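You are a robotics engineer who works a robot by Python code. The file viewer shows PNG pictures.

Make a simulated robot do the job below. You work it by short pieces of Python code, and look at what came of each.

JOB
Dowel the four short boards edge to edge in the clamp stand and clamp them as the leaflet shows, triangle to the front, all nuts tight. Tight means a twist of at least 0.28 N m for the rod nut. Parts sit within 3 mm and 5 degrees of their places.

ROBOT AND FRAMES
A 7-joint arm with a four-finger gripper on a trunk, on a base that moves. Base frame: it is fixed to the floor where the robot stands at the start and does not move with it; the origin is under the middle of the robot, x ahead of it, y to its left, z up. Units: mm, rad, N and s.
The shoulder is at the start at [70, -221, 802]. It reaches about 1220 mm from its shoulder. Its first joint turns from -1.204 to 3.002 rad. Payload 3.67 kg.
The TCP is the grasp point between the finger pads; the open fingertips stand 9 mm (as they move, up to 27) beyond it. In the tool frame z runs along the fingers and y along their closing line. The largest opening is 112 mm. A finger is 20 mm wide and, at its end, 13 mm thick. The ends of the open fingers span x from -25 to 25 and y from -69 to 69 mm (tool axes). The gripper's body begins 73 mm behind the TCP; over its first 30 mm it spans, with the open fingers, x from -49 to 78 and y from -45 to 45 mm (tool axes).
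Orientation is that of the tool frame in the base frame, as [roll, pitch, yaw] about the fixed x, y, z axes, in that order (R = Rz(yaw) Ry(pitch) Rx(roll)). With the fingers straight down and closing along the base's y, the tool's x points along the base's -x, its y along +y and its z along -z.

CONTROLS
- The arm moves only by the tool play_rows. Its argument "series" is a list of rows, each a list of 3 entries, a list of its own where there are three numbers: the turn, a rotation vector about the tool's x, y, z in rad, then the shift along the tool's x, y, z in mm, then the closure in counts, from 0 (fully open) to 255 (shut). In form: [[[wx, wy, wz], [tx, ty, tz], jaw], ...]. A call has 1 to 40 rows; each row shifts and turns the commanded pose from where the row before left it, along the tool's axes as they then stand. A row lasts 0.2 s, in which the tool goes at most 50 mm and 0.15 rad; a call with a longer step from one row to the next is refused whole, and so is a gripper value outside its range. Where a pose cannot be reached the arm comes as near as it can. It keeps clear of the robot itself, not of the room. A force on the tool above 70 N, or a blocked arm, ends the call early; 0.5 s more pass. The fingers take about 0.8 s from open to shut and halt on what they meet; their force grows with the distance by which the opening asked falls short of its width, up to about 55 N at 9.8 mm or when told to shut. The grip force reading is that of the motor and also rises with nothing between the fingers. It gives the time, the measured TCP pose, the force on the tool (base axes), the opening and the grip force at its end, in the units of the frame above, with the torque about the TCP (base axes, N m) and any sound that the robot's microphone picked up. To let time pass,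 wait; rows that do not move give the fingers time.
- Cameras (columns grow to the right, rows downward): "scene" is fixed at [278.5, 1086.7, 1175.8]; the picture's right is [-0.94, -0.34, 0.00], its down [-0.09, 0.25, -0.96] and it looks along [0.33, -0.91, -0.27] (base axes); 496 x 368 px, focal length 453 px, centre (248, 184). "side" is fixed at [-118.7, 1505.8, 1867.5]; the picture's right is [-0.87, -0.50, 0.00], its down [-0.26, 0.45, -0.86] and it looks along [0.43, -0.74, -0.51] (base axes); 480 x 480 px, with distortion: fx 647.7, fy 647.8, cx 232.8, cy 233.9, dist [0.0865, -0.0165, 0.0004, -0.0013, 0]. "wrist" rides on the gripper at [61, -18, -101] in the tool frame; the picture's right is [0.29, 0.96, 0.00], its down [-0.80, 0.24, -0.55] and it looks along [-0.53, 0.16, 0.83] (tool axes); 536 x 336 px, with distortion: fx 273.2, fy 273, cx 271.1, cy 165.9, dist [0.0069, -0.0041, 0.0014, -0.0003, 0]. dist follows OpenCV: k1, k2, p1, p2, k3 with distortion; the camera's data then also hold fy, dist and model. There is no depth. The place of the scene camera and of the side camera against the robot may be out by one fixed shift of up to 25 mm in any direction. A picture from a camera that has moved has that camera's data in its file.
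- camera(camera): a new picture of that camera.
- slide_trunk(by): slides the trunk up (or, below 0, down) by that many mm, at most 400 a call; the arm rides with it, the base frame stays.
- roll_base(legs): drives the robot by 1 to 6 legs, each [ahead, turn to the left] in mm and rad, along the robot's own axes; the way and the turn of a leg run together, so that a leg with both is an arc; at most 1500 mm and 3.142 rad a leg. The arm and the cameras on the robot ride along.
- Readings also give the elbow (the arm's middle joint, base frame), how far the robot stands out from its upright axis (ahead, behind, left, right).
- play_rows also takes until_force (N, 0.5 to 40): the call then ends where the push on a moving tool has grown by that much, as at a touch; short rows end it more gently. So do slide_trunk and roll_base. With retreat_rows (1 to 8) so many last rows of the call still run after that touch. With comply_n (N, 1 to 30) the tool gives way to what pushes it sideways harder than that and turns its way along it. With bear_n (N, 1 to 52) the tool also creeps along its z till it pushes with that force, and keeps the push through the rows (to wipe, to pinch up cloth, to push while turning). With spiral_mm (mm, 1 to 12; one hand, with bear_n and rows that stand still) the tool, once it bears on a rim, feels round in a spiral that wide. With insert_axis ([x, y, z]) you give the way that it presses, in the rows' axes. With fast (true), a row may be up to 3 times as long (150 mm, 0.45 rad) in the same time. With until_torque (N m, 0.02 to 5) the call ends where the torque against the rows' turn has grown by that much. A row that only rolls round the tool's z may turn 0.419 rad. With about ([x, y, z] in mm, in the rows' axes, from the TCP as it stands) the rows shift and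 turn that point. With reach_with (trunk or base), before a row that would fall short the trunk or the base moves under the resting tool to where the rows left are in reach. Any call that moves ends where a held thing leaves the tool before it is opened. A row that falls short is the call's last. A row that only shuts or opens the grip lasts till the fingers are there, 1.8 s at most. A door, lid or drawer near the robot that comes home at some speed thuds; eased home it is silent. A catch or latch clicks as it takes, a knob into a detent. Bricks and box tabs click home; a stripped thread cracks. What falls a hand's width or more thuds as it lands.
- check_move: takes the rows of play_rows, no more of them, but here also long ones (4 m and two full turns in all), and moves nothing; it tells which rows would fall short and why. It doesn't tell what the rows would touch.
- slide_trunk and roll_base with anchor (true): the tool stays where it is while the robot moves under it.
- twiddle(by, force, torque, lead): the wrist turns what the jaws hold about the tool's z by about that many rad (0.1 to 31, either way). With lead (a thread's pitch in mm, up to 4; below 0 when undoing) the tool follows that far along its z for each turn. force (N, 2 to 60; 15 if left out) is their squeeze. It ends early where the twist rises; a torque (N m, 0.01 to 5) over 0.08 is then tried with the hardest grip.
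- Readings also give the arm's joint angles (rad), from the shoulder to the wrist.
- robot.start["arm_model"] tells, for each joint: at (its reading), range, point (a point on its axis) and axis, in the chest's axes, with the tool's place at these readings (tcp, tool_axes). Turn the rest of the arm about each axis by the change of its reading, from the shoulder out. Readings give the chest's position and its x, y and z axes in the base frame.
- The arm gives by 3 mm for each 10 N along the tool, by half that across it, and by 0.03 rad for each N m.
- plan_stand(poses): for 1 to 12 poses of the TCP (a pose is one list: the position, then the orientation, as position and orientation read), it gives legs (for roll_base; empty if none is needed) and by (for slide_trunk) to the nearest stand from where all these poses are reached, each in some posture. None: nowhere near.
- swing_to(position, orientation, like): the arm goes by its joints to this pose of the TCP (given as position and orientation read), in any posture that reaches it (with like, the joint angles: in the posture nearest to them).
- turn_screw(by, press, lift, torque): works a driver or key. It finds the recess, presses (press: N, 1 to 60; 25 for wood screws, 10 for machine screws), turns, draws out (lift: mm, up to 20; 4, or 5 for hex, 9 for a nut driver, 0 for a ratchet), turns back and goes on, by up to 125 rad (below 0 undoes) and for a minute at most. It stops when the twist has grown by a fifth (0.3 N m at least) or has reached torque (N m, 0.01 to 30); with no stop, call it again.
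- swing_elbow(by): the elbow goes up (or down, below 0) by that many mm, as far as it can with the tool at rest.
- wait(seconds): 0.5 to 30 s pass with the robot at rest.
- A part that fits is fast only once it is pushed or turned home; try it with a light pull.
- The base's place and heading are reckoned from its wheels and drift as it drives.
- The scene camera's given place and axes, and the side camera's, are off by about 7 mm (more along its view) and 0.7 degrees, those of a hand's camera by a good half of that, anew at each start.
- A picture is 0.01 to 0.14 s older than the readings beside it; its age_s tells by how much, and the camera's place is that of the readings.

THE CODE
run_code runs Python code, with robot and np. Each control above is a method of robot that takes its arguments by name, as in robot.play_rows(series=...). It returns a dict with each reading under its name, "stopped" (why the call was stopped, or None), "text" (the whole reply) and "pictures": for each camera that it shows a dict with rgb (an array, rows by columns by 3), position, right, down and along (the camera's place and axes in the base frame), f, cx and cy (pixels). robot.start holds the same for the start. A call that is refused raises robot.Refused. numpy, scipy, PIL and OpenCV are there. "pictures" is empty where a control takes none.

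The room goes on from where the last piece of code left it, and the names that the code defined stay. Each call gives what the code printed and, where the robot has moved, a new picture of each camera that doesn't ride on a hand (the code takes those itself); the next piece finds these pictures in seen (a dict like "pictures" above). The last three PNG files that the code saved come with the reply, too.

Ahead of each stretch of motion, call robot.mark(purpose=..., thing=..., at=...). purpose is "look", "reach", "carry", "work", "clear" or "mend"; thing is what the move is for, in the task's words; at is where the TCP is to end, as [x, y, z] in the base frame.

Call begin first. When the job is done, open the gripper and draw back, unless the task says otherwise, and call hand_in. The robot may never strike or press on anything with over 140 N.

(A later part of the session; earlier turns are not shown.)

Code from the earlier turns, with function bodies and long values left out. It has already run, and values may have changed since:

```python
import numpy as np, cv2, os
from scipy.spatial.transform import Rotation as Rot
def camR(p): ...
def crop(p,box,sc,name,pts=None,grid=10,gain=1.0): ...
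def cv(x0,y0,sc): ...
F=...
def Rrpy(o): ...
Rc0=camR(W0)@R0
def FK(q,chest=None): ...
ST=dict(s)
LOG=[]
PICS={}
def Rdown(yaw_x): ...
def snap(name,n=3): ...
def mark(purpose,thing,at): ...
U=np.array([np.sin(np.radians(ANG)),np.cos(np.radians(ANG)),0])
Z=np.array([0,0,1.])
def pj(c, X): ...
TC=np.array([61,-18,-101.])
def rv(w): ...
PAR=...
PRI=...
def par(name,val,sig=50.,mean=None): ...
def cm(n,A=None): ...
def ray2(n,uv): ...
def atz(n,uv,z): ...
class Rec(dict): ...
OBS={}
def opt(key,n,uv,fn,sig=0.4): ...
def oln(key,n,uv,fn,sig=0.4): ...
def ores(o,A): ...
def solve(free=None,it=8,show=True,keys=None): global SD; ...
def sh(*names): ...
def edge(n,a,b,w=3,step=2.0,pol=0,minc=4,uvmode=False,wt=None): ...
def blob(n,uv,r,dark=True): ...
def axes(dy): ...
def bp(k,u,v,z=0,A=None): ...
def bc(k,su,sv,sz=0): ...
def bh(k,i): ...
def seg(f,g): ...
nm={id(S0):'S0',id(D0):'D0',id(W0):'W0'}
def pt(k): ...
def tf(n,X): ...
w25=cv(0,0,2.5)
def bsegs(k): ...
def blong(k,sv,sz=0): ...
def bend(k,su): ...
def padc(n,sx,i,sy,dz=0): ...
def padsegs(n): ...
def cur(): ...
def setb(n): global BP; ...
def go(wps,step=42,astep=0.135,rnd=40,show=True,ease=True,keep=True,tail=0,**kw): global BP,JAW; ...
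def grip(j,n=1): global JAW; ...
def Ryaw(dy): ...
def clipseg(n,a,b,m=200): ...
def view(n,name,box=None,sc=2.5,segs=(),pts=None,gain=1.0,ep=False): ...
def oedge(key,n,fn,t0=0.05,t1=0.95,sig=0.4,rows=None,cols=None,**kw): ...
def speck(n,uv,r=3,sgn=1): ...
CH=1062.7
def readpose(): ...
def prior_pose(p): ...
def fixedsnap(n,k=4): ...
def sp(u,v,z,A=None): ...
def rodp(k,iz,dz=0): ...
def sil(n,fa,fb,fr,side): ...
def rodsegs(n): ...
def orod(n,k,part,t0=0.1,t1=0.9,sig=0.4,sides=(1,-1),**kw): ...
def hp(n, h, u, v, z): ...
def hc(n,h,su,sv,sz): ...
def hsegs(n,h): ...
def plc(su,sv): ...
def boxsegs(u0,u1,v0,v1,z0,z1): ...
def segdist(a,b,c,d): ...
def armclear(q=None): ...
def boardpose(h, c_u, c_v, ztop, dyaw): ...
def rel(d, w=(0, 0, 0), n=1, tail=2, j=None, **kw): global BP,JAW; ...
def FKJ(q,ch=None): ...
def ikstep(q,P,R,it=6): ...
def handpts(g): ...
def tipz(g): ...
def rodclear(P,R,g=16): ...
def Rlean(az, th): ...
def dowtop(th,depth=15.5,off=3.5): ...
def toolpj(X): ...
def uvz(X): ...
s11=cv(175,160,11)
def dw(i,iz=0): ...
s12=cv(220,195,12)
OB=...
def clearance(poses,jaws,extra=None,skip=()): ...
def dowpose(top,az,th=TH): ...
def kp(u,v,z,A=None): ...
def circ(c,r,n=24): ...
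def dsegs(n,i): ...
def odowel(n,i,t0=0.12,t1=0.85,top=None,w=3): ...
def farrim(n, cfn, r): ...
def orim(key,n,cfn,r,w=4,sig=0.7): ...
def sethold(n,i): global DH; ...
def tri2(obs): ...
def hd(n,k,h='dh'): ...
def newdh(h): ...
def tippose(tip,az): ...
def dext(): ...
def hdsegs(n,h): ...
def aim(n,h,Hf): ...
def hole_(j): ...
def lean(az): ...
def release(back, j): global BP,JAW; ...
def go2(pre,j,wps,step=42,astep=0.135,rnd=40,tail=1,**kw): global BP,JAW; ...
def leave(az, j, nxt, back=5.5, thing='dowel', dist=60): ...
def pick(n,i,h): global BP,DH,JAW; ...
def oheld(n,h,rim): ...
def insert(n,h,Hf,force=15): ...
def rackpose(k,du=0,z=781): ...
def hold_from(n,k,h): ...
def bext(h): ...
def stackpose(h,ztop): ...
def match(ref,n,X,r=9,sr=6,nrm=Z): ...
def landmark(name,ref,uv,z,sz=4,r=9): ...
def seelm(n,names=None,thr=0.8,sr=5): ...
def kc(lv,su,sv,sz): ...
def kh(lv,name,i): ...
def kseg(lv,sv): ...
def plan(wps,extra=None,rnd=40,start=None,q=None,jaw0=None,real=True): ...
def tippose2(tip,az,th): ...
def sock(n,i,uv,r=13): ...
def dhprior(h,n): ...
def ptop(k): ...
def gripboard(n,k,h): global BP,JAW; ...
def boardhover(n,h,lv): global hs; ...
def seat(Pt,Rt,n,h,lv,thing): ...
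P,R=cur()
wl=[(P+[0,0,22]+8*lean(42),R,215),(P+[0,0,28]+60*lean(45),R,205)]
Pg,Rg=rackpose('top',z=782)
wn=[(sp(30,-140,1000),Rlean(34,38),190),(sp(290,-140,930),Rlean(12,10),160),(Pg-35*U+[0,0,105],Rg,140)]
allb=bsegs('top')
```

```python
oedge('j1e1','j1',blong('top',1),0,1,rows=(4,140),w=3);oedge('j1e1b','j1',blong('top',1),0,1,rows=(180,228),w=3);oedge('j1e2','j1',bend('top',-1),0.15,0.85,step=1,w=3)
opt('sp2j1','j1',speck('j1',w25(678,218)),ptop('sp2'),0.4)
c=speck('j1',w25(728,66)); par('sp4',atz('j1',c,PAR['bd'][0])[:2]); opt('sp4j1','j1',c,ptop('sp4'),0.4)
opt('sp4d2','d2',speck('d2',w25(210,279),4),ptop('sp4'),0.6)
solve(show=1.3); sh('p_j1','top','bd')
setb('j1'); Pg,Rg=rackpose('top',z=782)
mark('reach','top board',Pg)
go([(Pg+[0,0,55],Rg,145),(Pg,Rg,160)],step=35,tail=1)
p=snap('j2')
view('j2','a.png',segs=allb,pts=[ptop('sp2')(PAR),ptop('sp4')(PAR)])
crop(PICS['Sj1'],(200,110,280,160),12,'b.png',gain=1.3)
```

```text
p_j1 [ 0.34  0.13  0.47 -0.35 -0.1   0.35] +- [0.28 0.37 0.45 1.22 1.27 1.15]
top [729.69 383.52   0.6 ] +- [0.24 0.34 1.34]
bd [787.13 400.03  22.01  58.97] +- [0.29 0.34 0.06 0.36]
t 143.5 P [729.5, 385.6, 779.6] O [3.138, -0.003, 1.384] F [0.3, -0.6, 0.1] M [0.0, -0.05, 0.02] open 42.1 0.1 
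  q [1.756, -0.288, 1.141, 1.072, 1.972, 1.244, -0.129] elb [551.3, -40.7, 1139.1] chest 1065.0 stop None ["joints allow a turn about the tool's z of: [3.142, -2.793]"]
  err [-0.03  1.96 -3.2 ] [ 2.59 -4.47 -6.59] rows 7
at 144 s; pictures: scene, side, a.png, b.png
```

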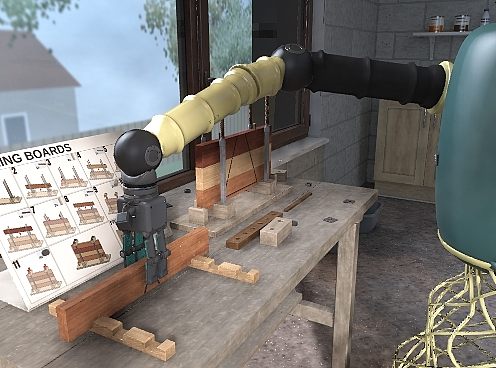

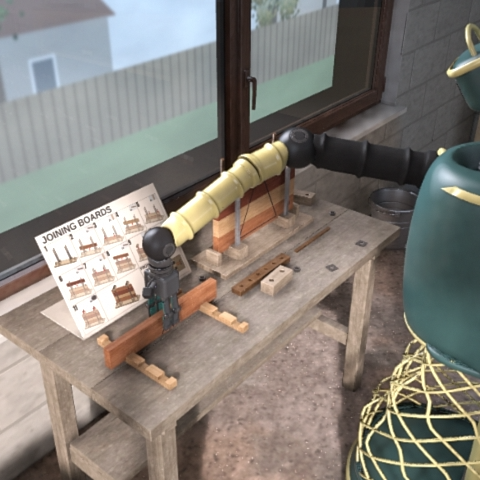

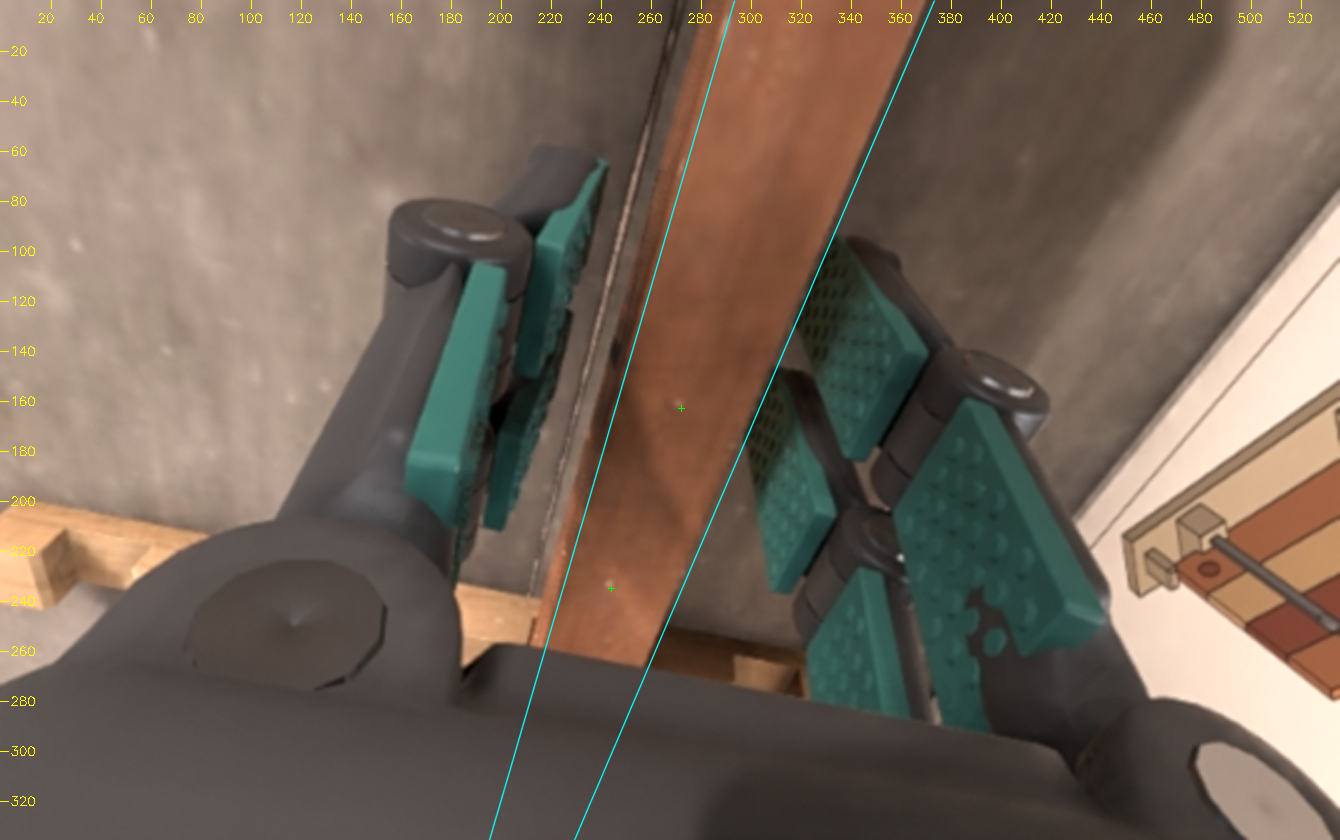

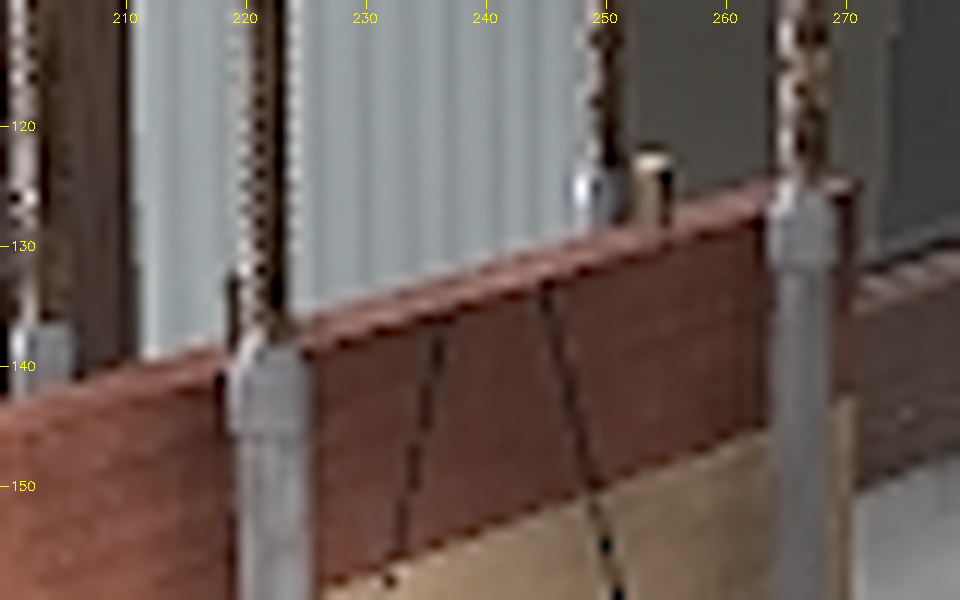

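```python
oedge('j2e1','j2',blong('top',1),0,1,rows=(4,90),w=5);oedge('j2e1b','j2',blong('top',1),0,1,rows=(182,245),w=5)
opt('sp2j2','j2',speck('j2',w25(609,585)),ptop('sp2'),0.5); opt('sp4j2','j2',speck('j2',w25(677,404)),ptop('sp4'),0.6)
solve(show=1.3); sh('p_j2','top')
gripboard('j2','top','hold4')
p=snap('j3'); print(speck('j2',w25(609,585)),speck('j3',w25(612,585)))
P,R=cur(); Pt,Rt=stackpose('hold4',PAR['sb'][3]+3*PAR['bH'][0]); print(Pt)
wp=[(P+[0,0,90],R),(sp(490,-90,1060),R),(sp(370,-40,1138),R),(Pt*[1,1,0]+[0,0,1132],Rt),(Pt+[0,0,30],Rt)]
OB.pop('top')
plan(wp,bext('hold4'),rnd=50);
```

```text
p_j2 [ 0.66 -0.35  0.67 -0.2   0.01  0.55] +- [0.24 0.43 0.44 1.28 1.3  1.11]
top [729.6  383.55   0.13] +- [0.23 0.34 1.2 ]
board in tool [-1.66 -0.65 -7.29] [ 3.42 -3.55 -5.93]
t 144.5 P [729.9, 385.0, 780.6] O [3.138, -0.006, 1.391] F [-0.4, 0.1, 0.6] M [0.46, -0.04, 0.07] open 21.9 54.8 
  q [1.758, -0.288, 1.143, 1.073, 1.972, 1.244, -0.136] elb [555.0, -43.5, 1142.4] chest 1065.0 stop None ["joints allow a turn about the tool's z of: [3.316, -2.793]"]
[243.23 233.12] [243.77 231.14]
[ 738.83 -155.07  999.17]
clear {'stack': (29.7, 58), 'table': (22.3, 0), 'd0': (14.1, 58), 'd1': (13.5, 58), 'LB': (14.1, 54), 'LF': (13.7, 53), 'RB': (13.9, 58), 'RF': (14.0, 53)} of 59
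arm 170 margins [0.79 0.12 1.22 0.76 0.72 0.38 2.55] end [ 2.1   0.7   1.22  1.75  1.96  1.51 -0.43]
every row is in reach
at 145 s; pictures: scene, side
```

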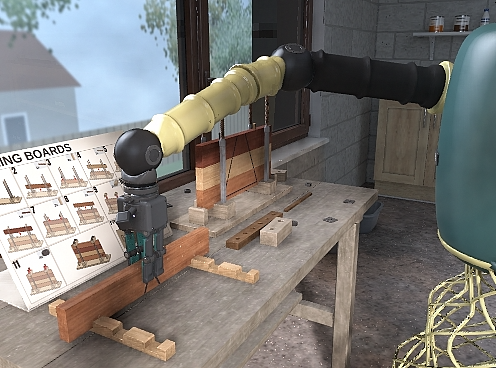

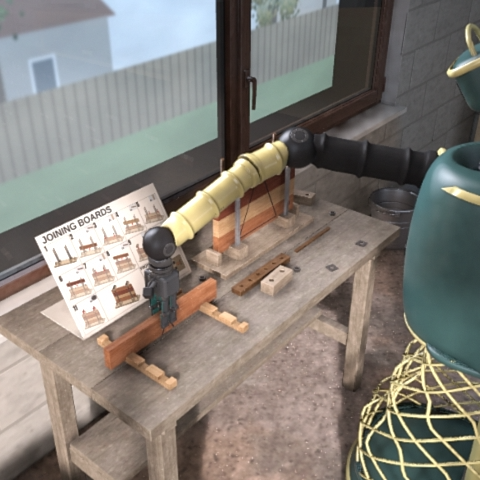

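```python
PRI['hold4']=(PRI['hold4'][0]+[0,0,0.7,0,0,0],np.array([.6,.15,.8,2,4,1]))
def bspeck(n,h,k,name):
    def f(A):
        uu,vv=axes(A[k][2]); d=A[name]-A[k][:2]; return hp(n,h,d@uu[:2],d@vv[:2],0)(A)
    u=pj(cm(n),f(PAR))[0]; c=speck(n,u); print(name,c-u); opt(name+n,n,c,f,0.5)
mark('carry','top board',Pt)
go(wp,step=42,rnd=50,tail=1)
print(armclear())
Pt,Rt=boardhover('j4','hold4',3)
bspeck('j4','hold4','top','sp2');bspeck('j4','hold4','top','sp4')
solve(show=1.3); sh('hold4','p_j4')
setb('j4'); Pt,Rt=stackpose('hold4',PAR['sb'][3]+3*PAR['bH'][0]); P,R=cur(); print(P-Pt,Rot.from_matrix(R@Rt.T).as_rotvec()*1e3)
```

```text
t 150.0 P [741.9, -157.1, 1031.3] O [3.141, -0.003, 1.393] F [0.4, 0.4, -3.4] M [0.02, 0.0, 0.02] open 21.9 54.7 
  q [2.11, 0.696, 1.208, 1.742, 1.972, 1.504, -0.436] elb [439.0, -529.8, 1271.4] chest 1064.9 stop None ["joints allow a turn about the tool's z of: [4.014, -2.618]"]
  err [ 3.02 -0.83  1.48] [-0.7  -0.45  2.59] rows 25
{'LB': 233, 'LF': 234, 'RB': 215, 'RF': 200}
j4 L_wr 0.57 [ 0.1 -0.2]; j4 L_pen 0.97 [0.6 0.7]; j4 L_nut 0.91 [ 0.1 -0.2]; j4 L_wc 0.97 [-0.1 -0.2]; j4 L_s1 0.98 [-0.1 -0.1]; 
  res hSj45 [1.5 1.6 1.5]
p_j4 [ 0.27  0.23  0.34 -0.13  1.14 -0.3 ] +- [0.36 0.39 0.4  1.09 0.99 0.99]
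hold4 [-1.14  0.02 -6.09 -0.22 -3.56 -0.91] +- [0.54 0.12 0.44 1.99 2.75 0.95]
sb [ -0.31   0.01   0.85 827.55  -2.39] +- [0.25 0.17 1.14 0.25 2.2 ]
st [ 738.51 -156.45   -0.5 ] +- [0.21 0.26 1.17]
[ 4.04 -0.26 30.73] [-0.39  1.21  2.97]
sp2 [-0.46  0.69]
sp4 [-0.25  0.83]
  res hSj45 [1.5 1.6 1.6]
hold4 [-1.34 -0.01 -6.2  -0.22 -3.81 -0.87] +- [0.39 0.11 0.38 1.99 2.58 0.92]
p_j4 [ 0.3   0.25  0.3  -0.15  1.18 -0.36] +- [0.35 0.39 0.4  1.08 0.99 0.99]
[ 3.98 -0.44 30.8 ] [-0.66  1.29  2.85]
at 150 s; pictures: scene, side, a.png, b.png
```

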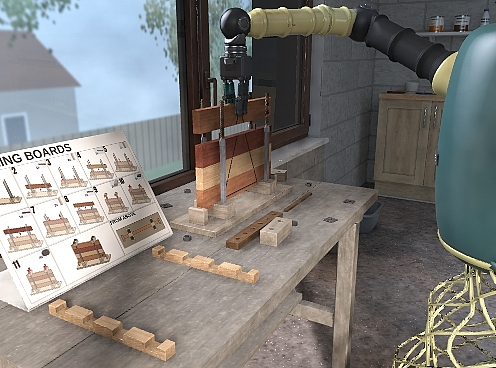

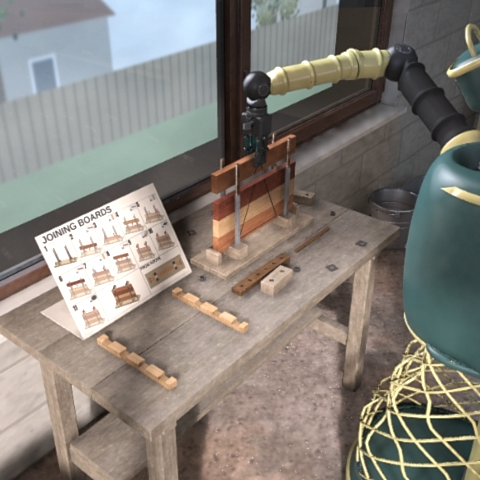

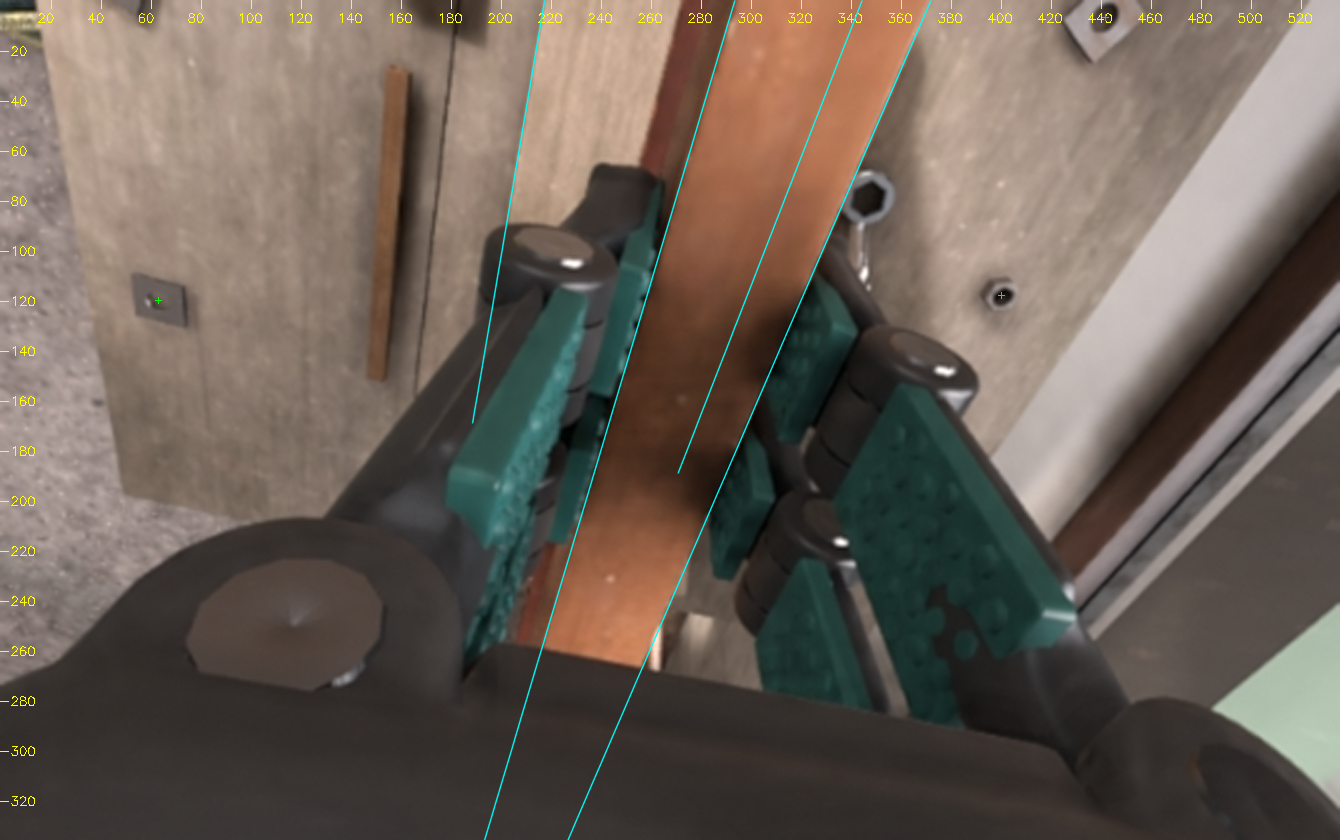

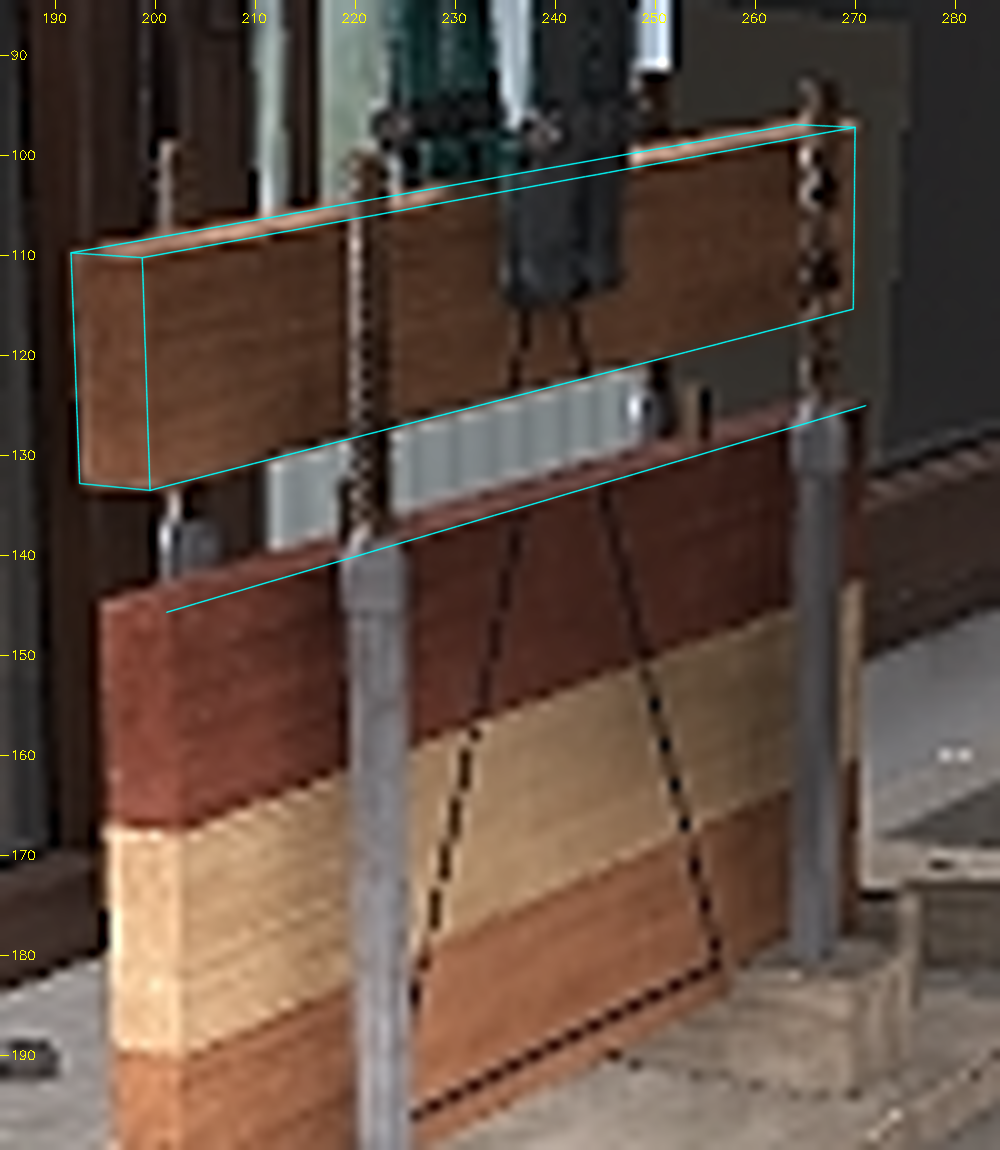

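```python
OBS.pop('hSj45')
mark('work','top board',Pt)
go([(Pt+[0,0,24],Rt),(Pt+[0,0,-8],Rt)],step=3.2,rnd=0,ease=False,until_force=18)
print('gap',cur()[0]-Pt)
p=snap('j5'); fixedsnap('j5',4)
crop(PICS['Sj5'],(185,85,285,215),9,'b.png',gain=1.2);crop(PICS['Dj5'],(200,135,305,260),9,'c.png',gain=1.2)
```

```text
t 153.4 P [736.4, -154.1, 1001.3] O [3.133, -0.004, 1.394] F [0.2, -1.7, 0.5] M [-0.03, -0.06, -0.03] open 21.9 54.9 
  q [2.091, 0.707, 1.187, 1.782, 1.939, 1.457, -0.414] elb [438.0, -534.6, 1259.6] chest 1064.9 stop stopped in row 13: the force on the tool changed by as much as was asked; the commanded pose now lies on the row's line, as far along as the tool got ["joints allow a turn about the tool's z of: [4.014, -2.618]", "stopped in row 13: the force on the tool changed by as much as was asked; the commanded pose now lies on the row's line, as far along as the tool got"]
  err [-2.2   1.37  8.56] [-0.59 -9.63  4.26] rows 13
gap [-2.2   1.37  0.56]
at 153 s; pictures: scene, side, b.png, c.png
```

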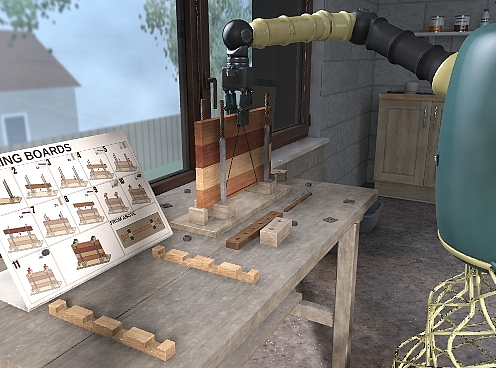

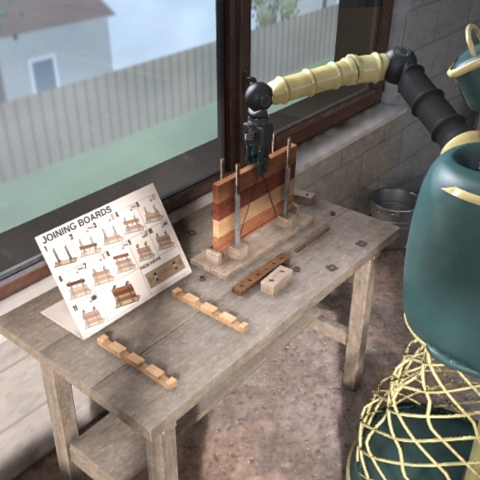

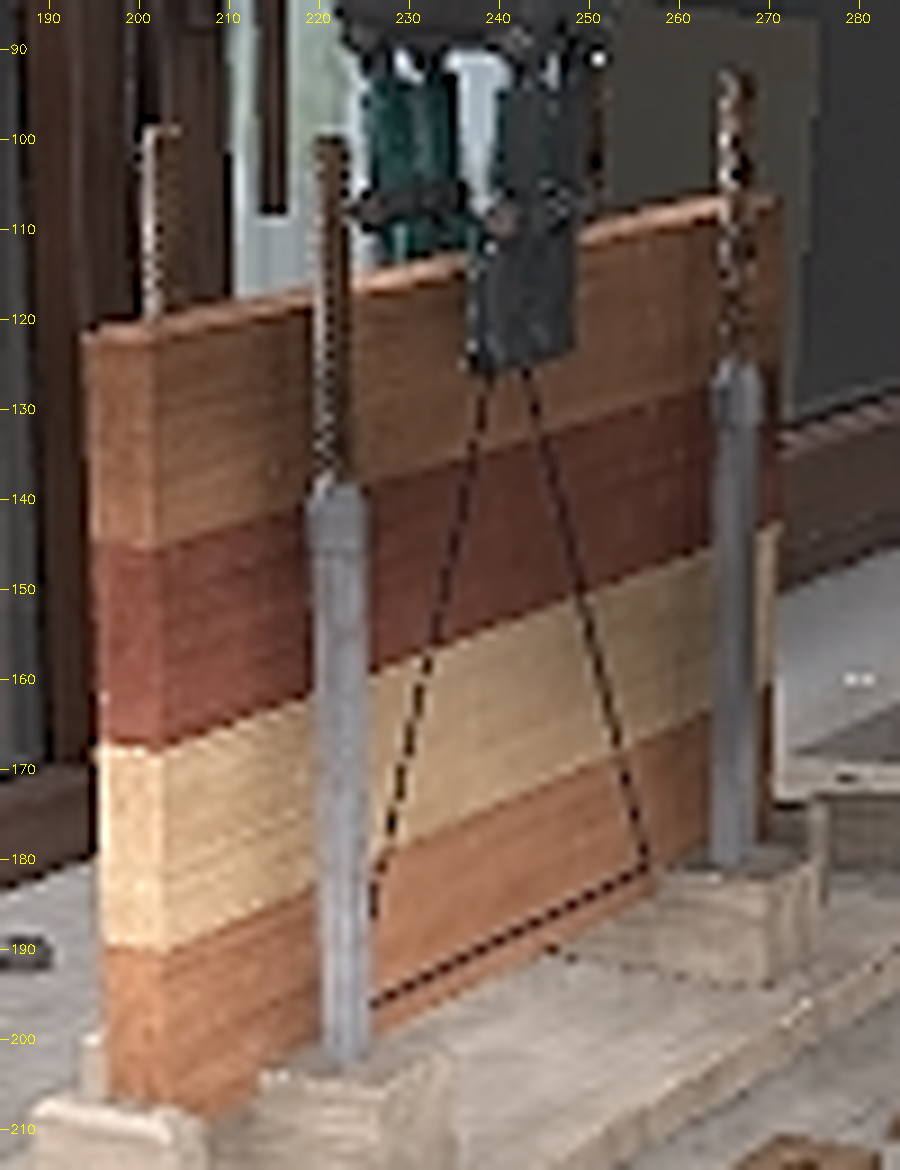

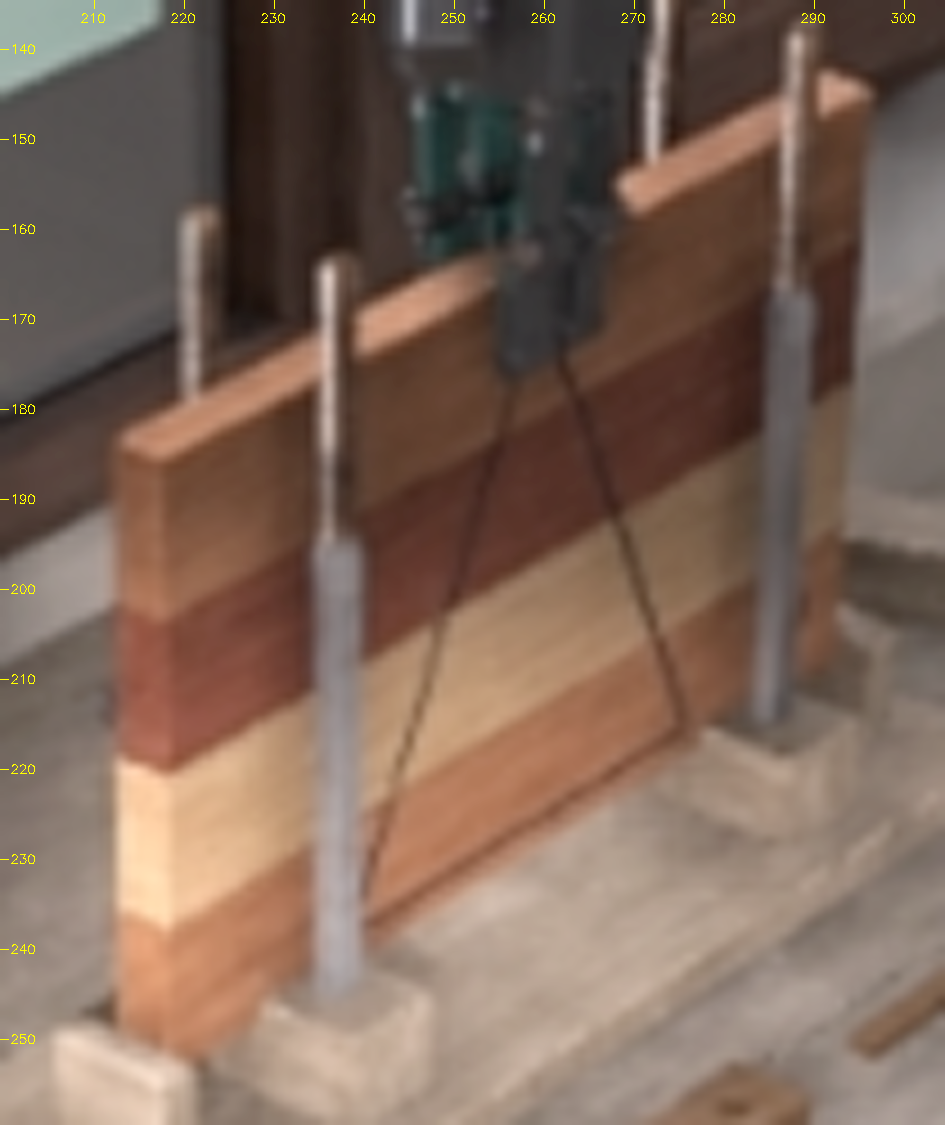

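```python
seelm('j5'); oedge('j5e2','j5',seg(plc(1,-1),plc(-1,-1)),0,1,rows=(4,80),w=2.5)
OBS['seat4']=('f','j5',None,lambda A:(hp('j5','hold4',0,0,0)(A)-kp(0,0,3*A['bH'][0],A))*[0.3,1,1],0.35)
# cauls: centre x,y, azimuth of length (mrad, base); shared: top z, half length, half width, height, hole r, chamfer r
par('cd',[754.5,50,20,34,6,7.5],[2,5,3,2,1,1]); 
c1=(PAR['caul1a']+PAR['caul1b'])/2; d=PAR['caul1a']-PAR['caul1b']; par('c1',[c1[0],c1[1],1e3*np.arctan2(d[1],d[0])],[20,20,100])
d7=cv(180,120,8)
A2=atz('D6',d7(897,568),754.5);B2=atz('D6',d7(1016,596),754.5); print(A2,B2,np.linalg.norm(A2-B2),uvz(A2),uvz(B2))
c2=(A2+B2)/2; d=B2-A2; par('c2',[c2[0],c2[1],1e3*np.arctan2(d[1],d[0])],[20,20,200])
def cp(k,a,b,z=0): 
    def f(A):
        c=A[k]; e=np.array([np.cos(c[2]*1e-3),np.sin(c[2]*1e-3),0]); n_=np.cross(e,Z); aa,bb,zz=[x(A) if callable(x) else x for x in(a,b,z)]
        return np.array([c[0],c[1],A['cd'][0]+zz])+aa*e+bb*n_
    return f
def cc(k,sa,sb_,sz=0): return cp(k,lambda A:sa*A['cd'][1],lambda A:sb_*A['cd'][2],lambda A:-sz*A['cd'][3])
def csegs(k):
    c=[cc(k,*a)(PAR) for a in[(1,1),(1,-1),(-1,-1),(-1,1)]]; return [(c[i],c[(i+1)%4]) for i in range(4)]+[(x,x-Z*PAR['cd'][3]) for x in c]+sum([circ(cp(k,a,0)(PAR),PAR['cd'][5]) for a in(30,-30)],[])
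for k,a in(('caul1a',30),('caul1b',-30)):
    for p_,uv in F[k]: opt(k+nm[id(p_)],nm[id(p_)],uv,cp('c1',a,0),0.6)
OBS['c1ba6']=OBS['c1ba6'][:3]+(cp('c1',-30,0),0.5)
opt('c1e1','e1',w25(950,90),cp('c1',-30,0),1.5);opt('c1f1','f1',w25(1111,129),cp('c1',30,0),1.5)
a61=cv(185,0,10)
opt('c1k1','a6',a61(102,385),cc('c1',-1,-1),0.7);opt('c1k2','a6',a61(384,461),cc('c1',-1,1),0.7)
opt('c1k3','e1',w25(666,108),cc('c1',-1,1),1.5);opt('c1k4','f1',w25(1108,262),cc('c1',1,1),1.5);opt('c1k5','h1',w25(897,163),cc('c1',1,1),1.5);opt('c1k6','c1',w25(818,161),cc('c1',-1,1),1.5)
opt('c1k7','S7',s12(678,618),cc('c1',1,-1,1),0.8);opt('c1k8','S7',s12(680,458),cc('c1',1,-1,0),0.8)
opt('c2a','D6',d7(897,568),cp('c2',-30,0),0.6);opt('c2b','D6',d7(1016,596),cp('c2',30,0),0.6);opt('c2bS','S7',s11(1146,125),cp('c2',30,0),0.6)
opt('c2a6','a6',w25(728,620),cp('c2',-30,0),0.8); print(pj(cm('a6'),cp('c2',-30,0)(PAR))*2.5,pj(cm('c2'),np.array([cp('c2',-30,0)(PAR),cp('c2',30,0)(PAR)]))*2.5)
solve(show=1.3); sh('cd','c1','c2','sb','bH')
view('e1','a.png',(240,0,536,170),4,segs=csegs('c1'));view('D6','b.png',(275,175,325,215),16,segs=csegs('c2'));view('c2','c.png',(40,0,160,60),8,segs=csegs('c2'))
```

```text
j5 L_wr 0.92 [-0.2 -0.7]; j5 L_pen 0.97 [-0.2 -0.3]; j5 L_nut 0.94 [-0.1 -0.7]; j5 L_wc 0.98 [-0.1 -0.9]; j5 L_s1 0.97 [-0.2 -0.7]; 
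[ 761.64 -494.13  754.5 ] [ 701.41 -495.18  754.5 ] 60.23639109331752 [-327.99   83.56  754.5 ] [-339.87   24.51  754.5 ]
[[726.37 619.89]] [[356.68 103.19]
 [222.23  19.55]]
cd [754.84  54.63  22.13  33.8    6.     7.5 ] +- [0.4  0.33 0.44 1.48 1.   1.  ]
c1 [ 562.04   38.38 1467.64] +- [0.41 0.32 5.44]
c2 [  731.76  -493.76 -3112.43] +- [ 1.39  2.5  68.49]
sb [ -0.34   0.02   0.87 827.51  -3.48] +- [0.25 0.17 1.13 0.24 2.11]
bH [59.73] +- [0.15]
at 153 s; pictures: a.png, b.png, c.png
```

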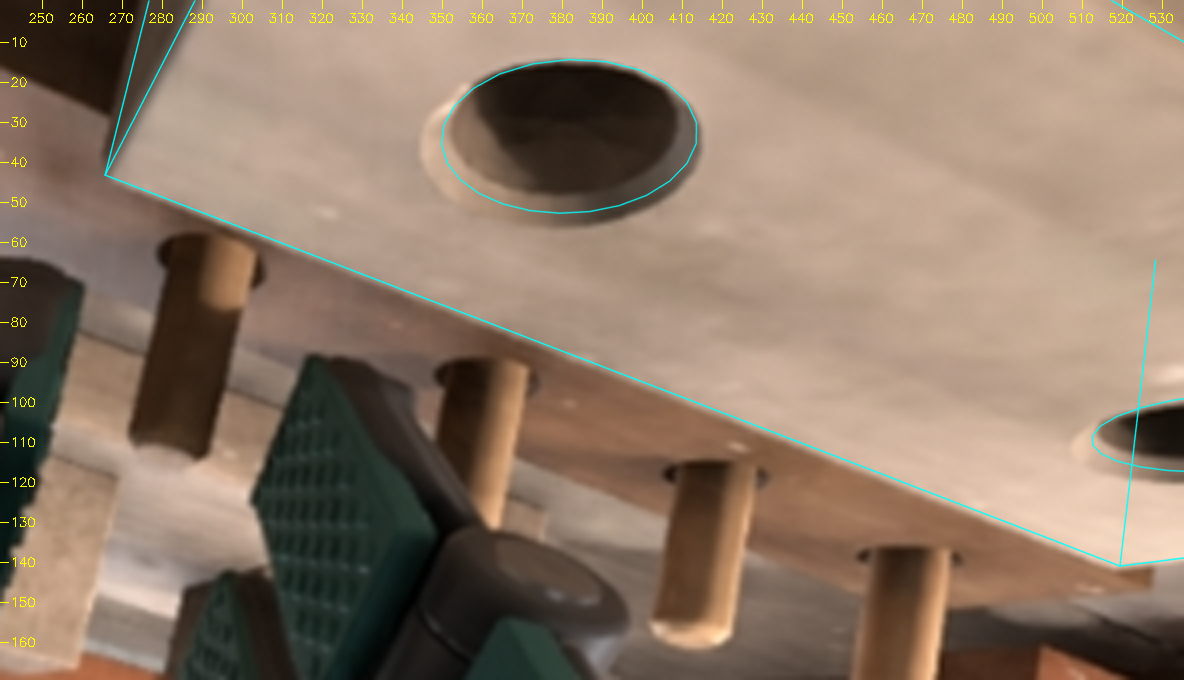

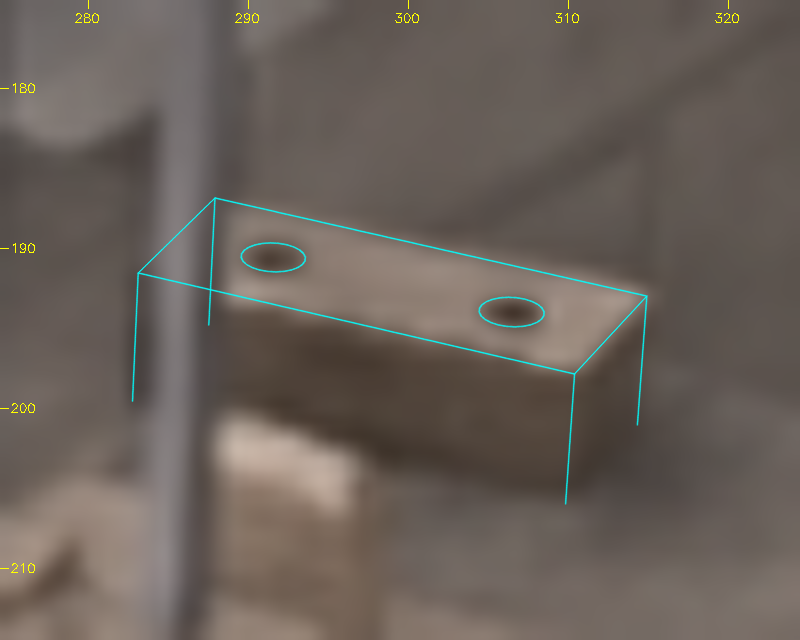

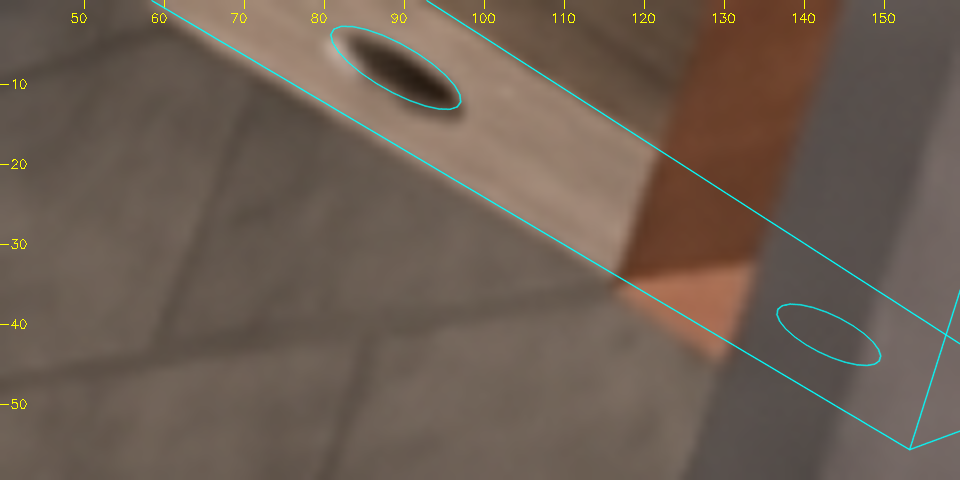

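```python
PAR['cd'][4:]=[6.7,8.2];PRI['cd']=(PAR['cd'].copy(),PRI['cd'][1])
OB['stack']=(-200,200,-11,11,766,1007); OB.pop('d0');OB.pop('d1'); OB['holder']=(24,276,-160,-130,720,736)
def caulpose(k,z=761.5,flip=0): c=PAR[k]; return np.array([c[0],c[1],z]),Rdown(np.degrees(c[2]*1e-3)+flip)
setb('j5'); P,R=cur()
Pg,Rg=caulpose('c1')
wu=[(P+[0,0,55],R,160)]
wn=[(sp(20,-130,1050),R,140),(Pg+[0,0,85],Rg,115)]
plan(wu+wn+[(Pg,Rg,118)],jaw0=168,rnd=45)
mark('clear','top board',wu[0][0])
go2(release(0.8,168),168,wu,step=40,tail=0)
mark('reach','caul',Pg)
go(wn,step=42,rnd=60,tail=1)
p=snap('k1'); fixedsnap('k1')
view('k1','a.png',segs=csegs('c1'),pts=[PAR['nutA'],PAR['wA'],PAR['wB']])
```

```text
clear {'stack': (0.0, 0), 'caul1': (0.0, 32), 'table': (17.5, 33), 'holder': (3.2, 33)} of 34
arm 154 margins [0.77 0.8  1.33 0.39 0.84 0.49 2.58] end [1.88 0.4  1.07 2.1  1.64 1.1  0.15]
every row is in reach
t 156.2 P [738.8, -153.5, 1057.0] O [-3.141, -0.006, 1.393] F [-0.7, -0.1, 0.4] M [0.01, -0.01, 0.01] open 41.4 0.0 
  q [2.143, 0.691, 1.213, 1.731, 2.002, 1.527, -0.44] elb [433.2, -526.3, 1280.2] chest 1065.0 stop None ["joints allow a turn about the tool's z of: [4.014, -2.618]"]
  err [1.54 1.51 0.84] [ 2.37  8.64 -0.47] rows 5
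t 158.9 P [562.2, 38.5, 847.9] O [-3.136, 0.004, 1.464] F [-1.4, 0.1, -0.2] M [-0.01, -0.02, 0.0] open 60.6 0.1 
  q [1.977, 0.428, 1.147, 2.112, 1.785, 1.183, 0.096] elb [523.5, -407.0, 1247.5] chest 1066.7 stop None ["joints allow a turn about the tool's z of: [3.665, -3.142]"]
  err [-0.51  0.36 -0.48] [-3.18  5.96 -3.06] rows 12
at 159 s; pictures: scene, side, a.png
```

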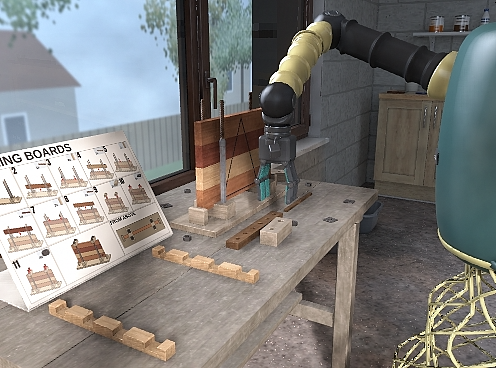

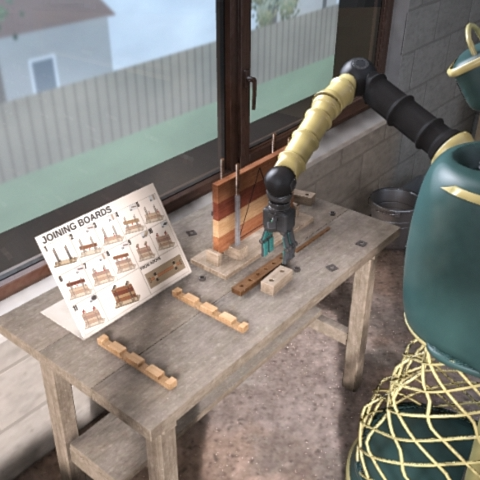

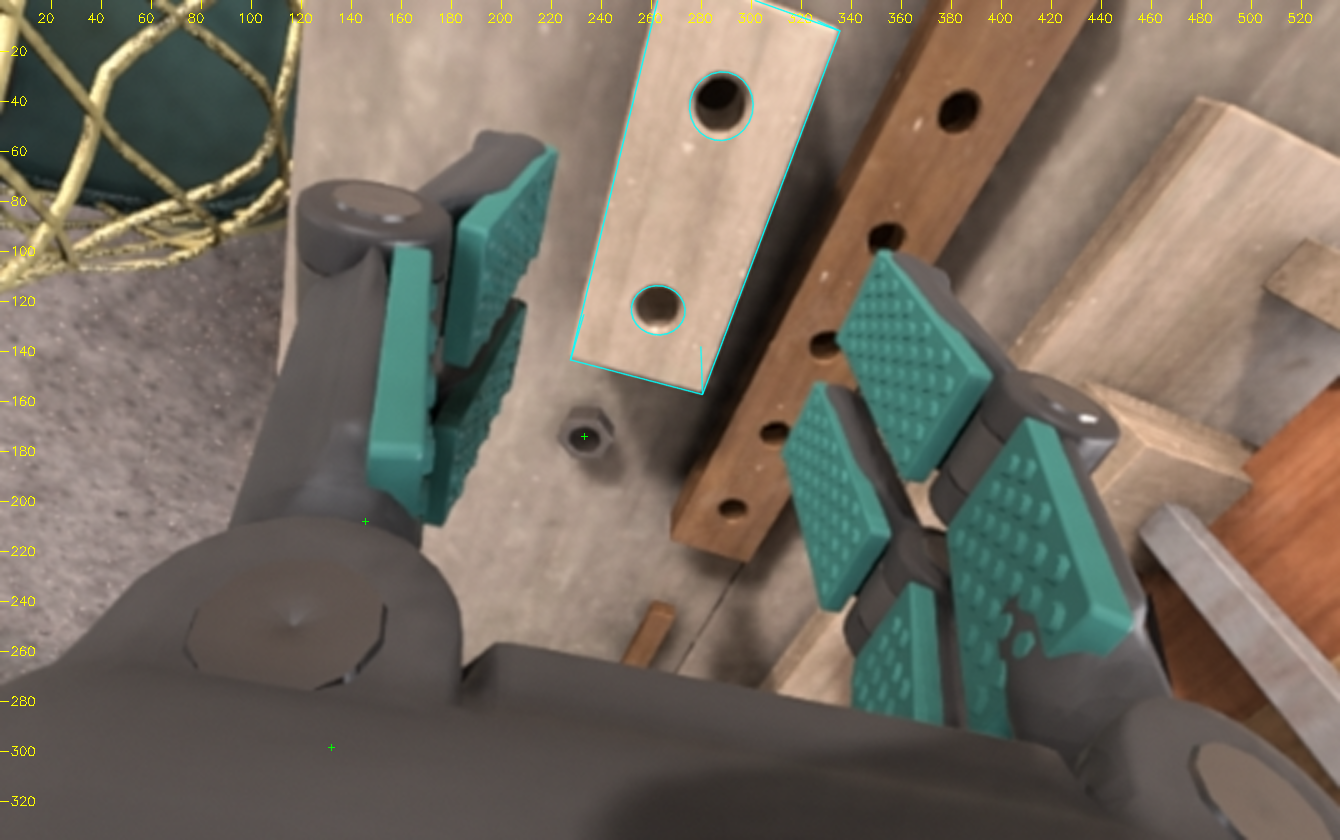

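```python
rows=[]
for st in LOG[5:]:
    f=FK(st['joint angles'],[0.1,0,CH])[0]; rows.append([st['time'],st['chest position'][2]-CH,*(np.array(st['position'])-f),st['trunk travel left (down, up)'][1]])
rows=np.array(rows); print(rows[::3]); print(np.corrcoef(rows[:,1],rows[:,4])[0,1],rows[:,2:5].mean(0),rows[:,2:5].std(0))
```

```text
[[ 14.4   -1.1   -0.01  -0.94   0.17 330.  ]
 [ 20.4   -1.4    0.6   -1.62  -2.29 330.  ]
 [ 24.9    0.5   -0.29  -0.3    0.82 329.  ]
 [ 30.9    0.7    0.4   -0.35   0.69 329.  ]
 [ 35.9    0.6    1.07   0.39  -0.3  329.  ]
 [ 41.9    0.9    0.03   0.19  -0.27 329.  ]
 [ 47.7    0.9    0.73  -1.11   0.19 329.  ]
 [ 56.4    0.1    0.76   0.14  -1.94 329.  ]
 [ 65.     0.     0.18  -1.55  -0.   329.  ]
 [ 73.2    1.1   -0.13  -0.38   0.15 328.  ]
 [ 79.4    1.4    0.39  -1.21   0.07 328.  ]
 [ 84.1    1.5   -0.03  -0.83   0.75 328.  ]
 [ 94.2    0.7    1.    -1.08   1.21 328.  ]
 [102.2    1.1    2.09  -0.06   0.12 328.  ]
 [111.9    1.7    0.48  -2.22  -0.44 328.  ]
 [119.8    0.9   -0.28  -0.62   0.52 328.  ]
 [127.9    0.9    1.7   -1.54   1.43 328.  ]
 [136.1    0.9   -0.15   0.73   1.36 328.  ]
 [143.5    2.3   -0.31   0.23   1.59 328.  ]
 [153.4    2.2   -0.27  -0.13   0.94 327.  ]]
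0.6295635888796538 [ 0.24 -0.51  0.29] [0.69 0.74 1.11]
at 159 s; pictures: none, as the robot has not moved
```

```python
def chz(st):
    up=st['trunk travel left (down, up)'][1]; return 0.5*st['chest position'][2]+0.5*(1392.2-up)
def readpose():
    global CH; CH=chz(ST)
    Pf,Rf,_=FK(ST['joint angles'],[0.3,-0.3,CH])
    return (np.array(ST['position'])+Pf)/2, Rot.from_matrix(np.array([Rrpy(ST['orientation']),Rf])).mean().as_matrix()
def prior_pose(p):
    if 'pp' not in p:
        st=p['st']; Rt=camR(p).T@Rc0; Pa=p['position']-Rt@TC
        Pf,Rf,_=FK(st['joint angles'],[0.3,-0.3,chz(st)])
        p['pp']=((Pa+np.array(st['position'])+Pf)/3,Rot.from_matrix(np.array([Rt,Rrpy(st['orientation']),Rf])).mean().as_matrix())
    return p['pp']
for n,p_ in PICS.items():
    if p_['name']=='wrist': p_.pop('pp',None)
def cedge(k,a,b): return seg(cc(k,*a),cc(k,*b))
oedge('k1e1','k1',cedge('c1',(1,1),(-1,1)),0.08,0.92,w=3);oedge('k1e2','k1',cedge('c1',(1,-1),(-1,-1)),0.1,0.92,w=3);oedge('k1e3','k1',cedge('c1',(-1,-1),(-1,1)),0.15,0.9,w=3);oedge('k1e4','k1',cedge('c1',(1,-1),(1,1)),0.65,0.95,w=3)
solve(show=1.3); sh('he','cd','c1','p_k1','sb','rod','st')
setb('k1'); Pg,Rg=caulpose('c1',PAR['cd'][0]+6.5)
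mark('reach','caul',Pg)
go([(Pg+[0,0,45],Rg,120),(Pg,Rg,124)],step=30,tail=1)
p=snap('k2'); view('k2','a.png',segs=csegs('c1'))
```

```text
he [-4.38 -0.05  1.33 -2.8   1.93  4.27] +- [0.17 0.11 0.24 0.7  0.65 0.53]
cd [754.98  54.82  22.43  33.58   6.7    8.2 ] +- [0.36 0.19 0.14 1.47 1.   1.  ]
c1 [ 562.12   38.45 1466.65] +- [0.34 0.27 3.43]
p_k1 [ 0.31 -0.33  0.02 -0.14 -0.11  0.05] +- [0.34 0.35 0.51 1.27 1.28 1.28]
sb [ -0.33   0.     0.79 827.77  -3.11] +- [0.25 0.17 1.13 0.24 2.11]
rod [ 129.76   29.99 1058.85  955.87  777.34] +- [0.25 0.17 0.53 1.77 1.4 ]
st [ 738.62 -156.45   -0.31] +- [0.2  0.26 1.16]
t 160.4 P [562.5, 38.9, 762.8] O [-3.137, -0.005, 1.472] F [0.5, 0.0, 0.2] M [0.01, -0.04, 0.02] open 58.2 0.2 
  q [1.88, 0.394, 1.068, 2.098, 1.646, 1.101, 0.141] elb [544.9, -393.7, 1197.1] chest 1065.3 stop None ["joints allow a turn about the tool's z of: [2.793, -3.142]"]
  err [-0.08  1.09  1.68] [4.34 3.84 5.1 ] rows 5
at 160 s; pictures: scene, side, a.png
```

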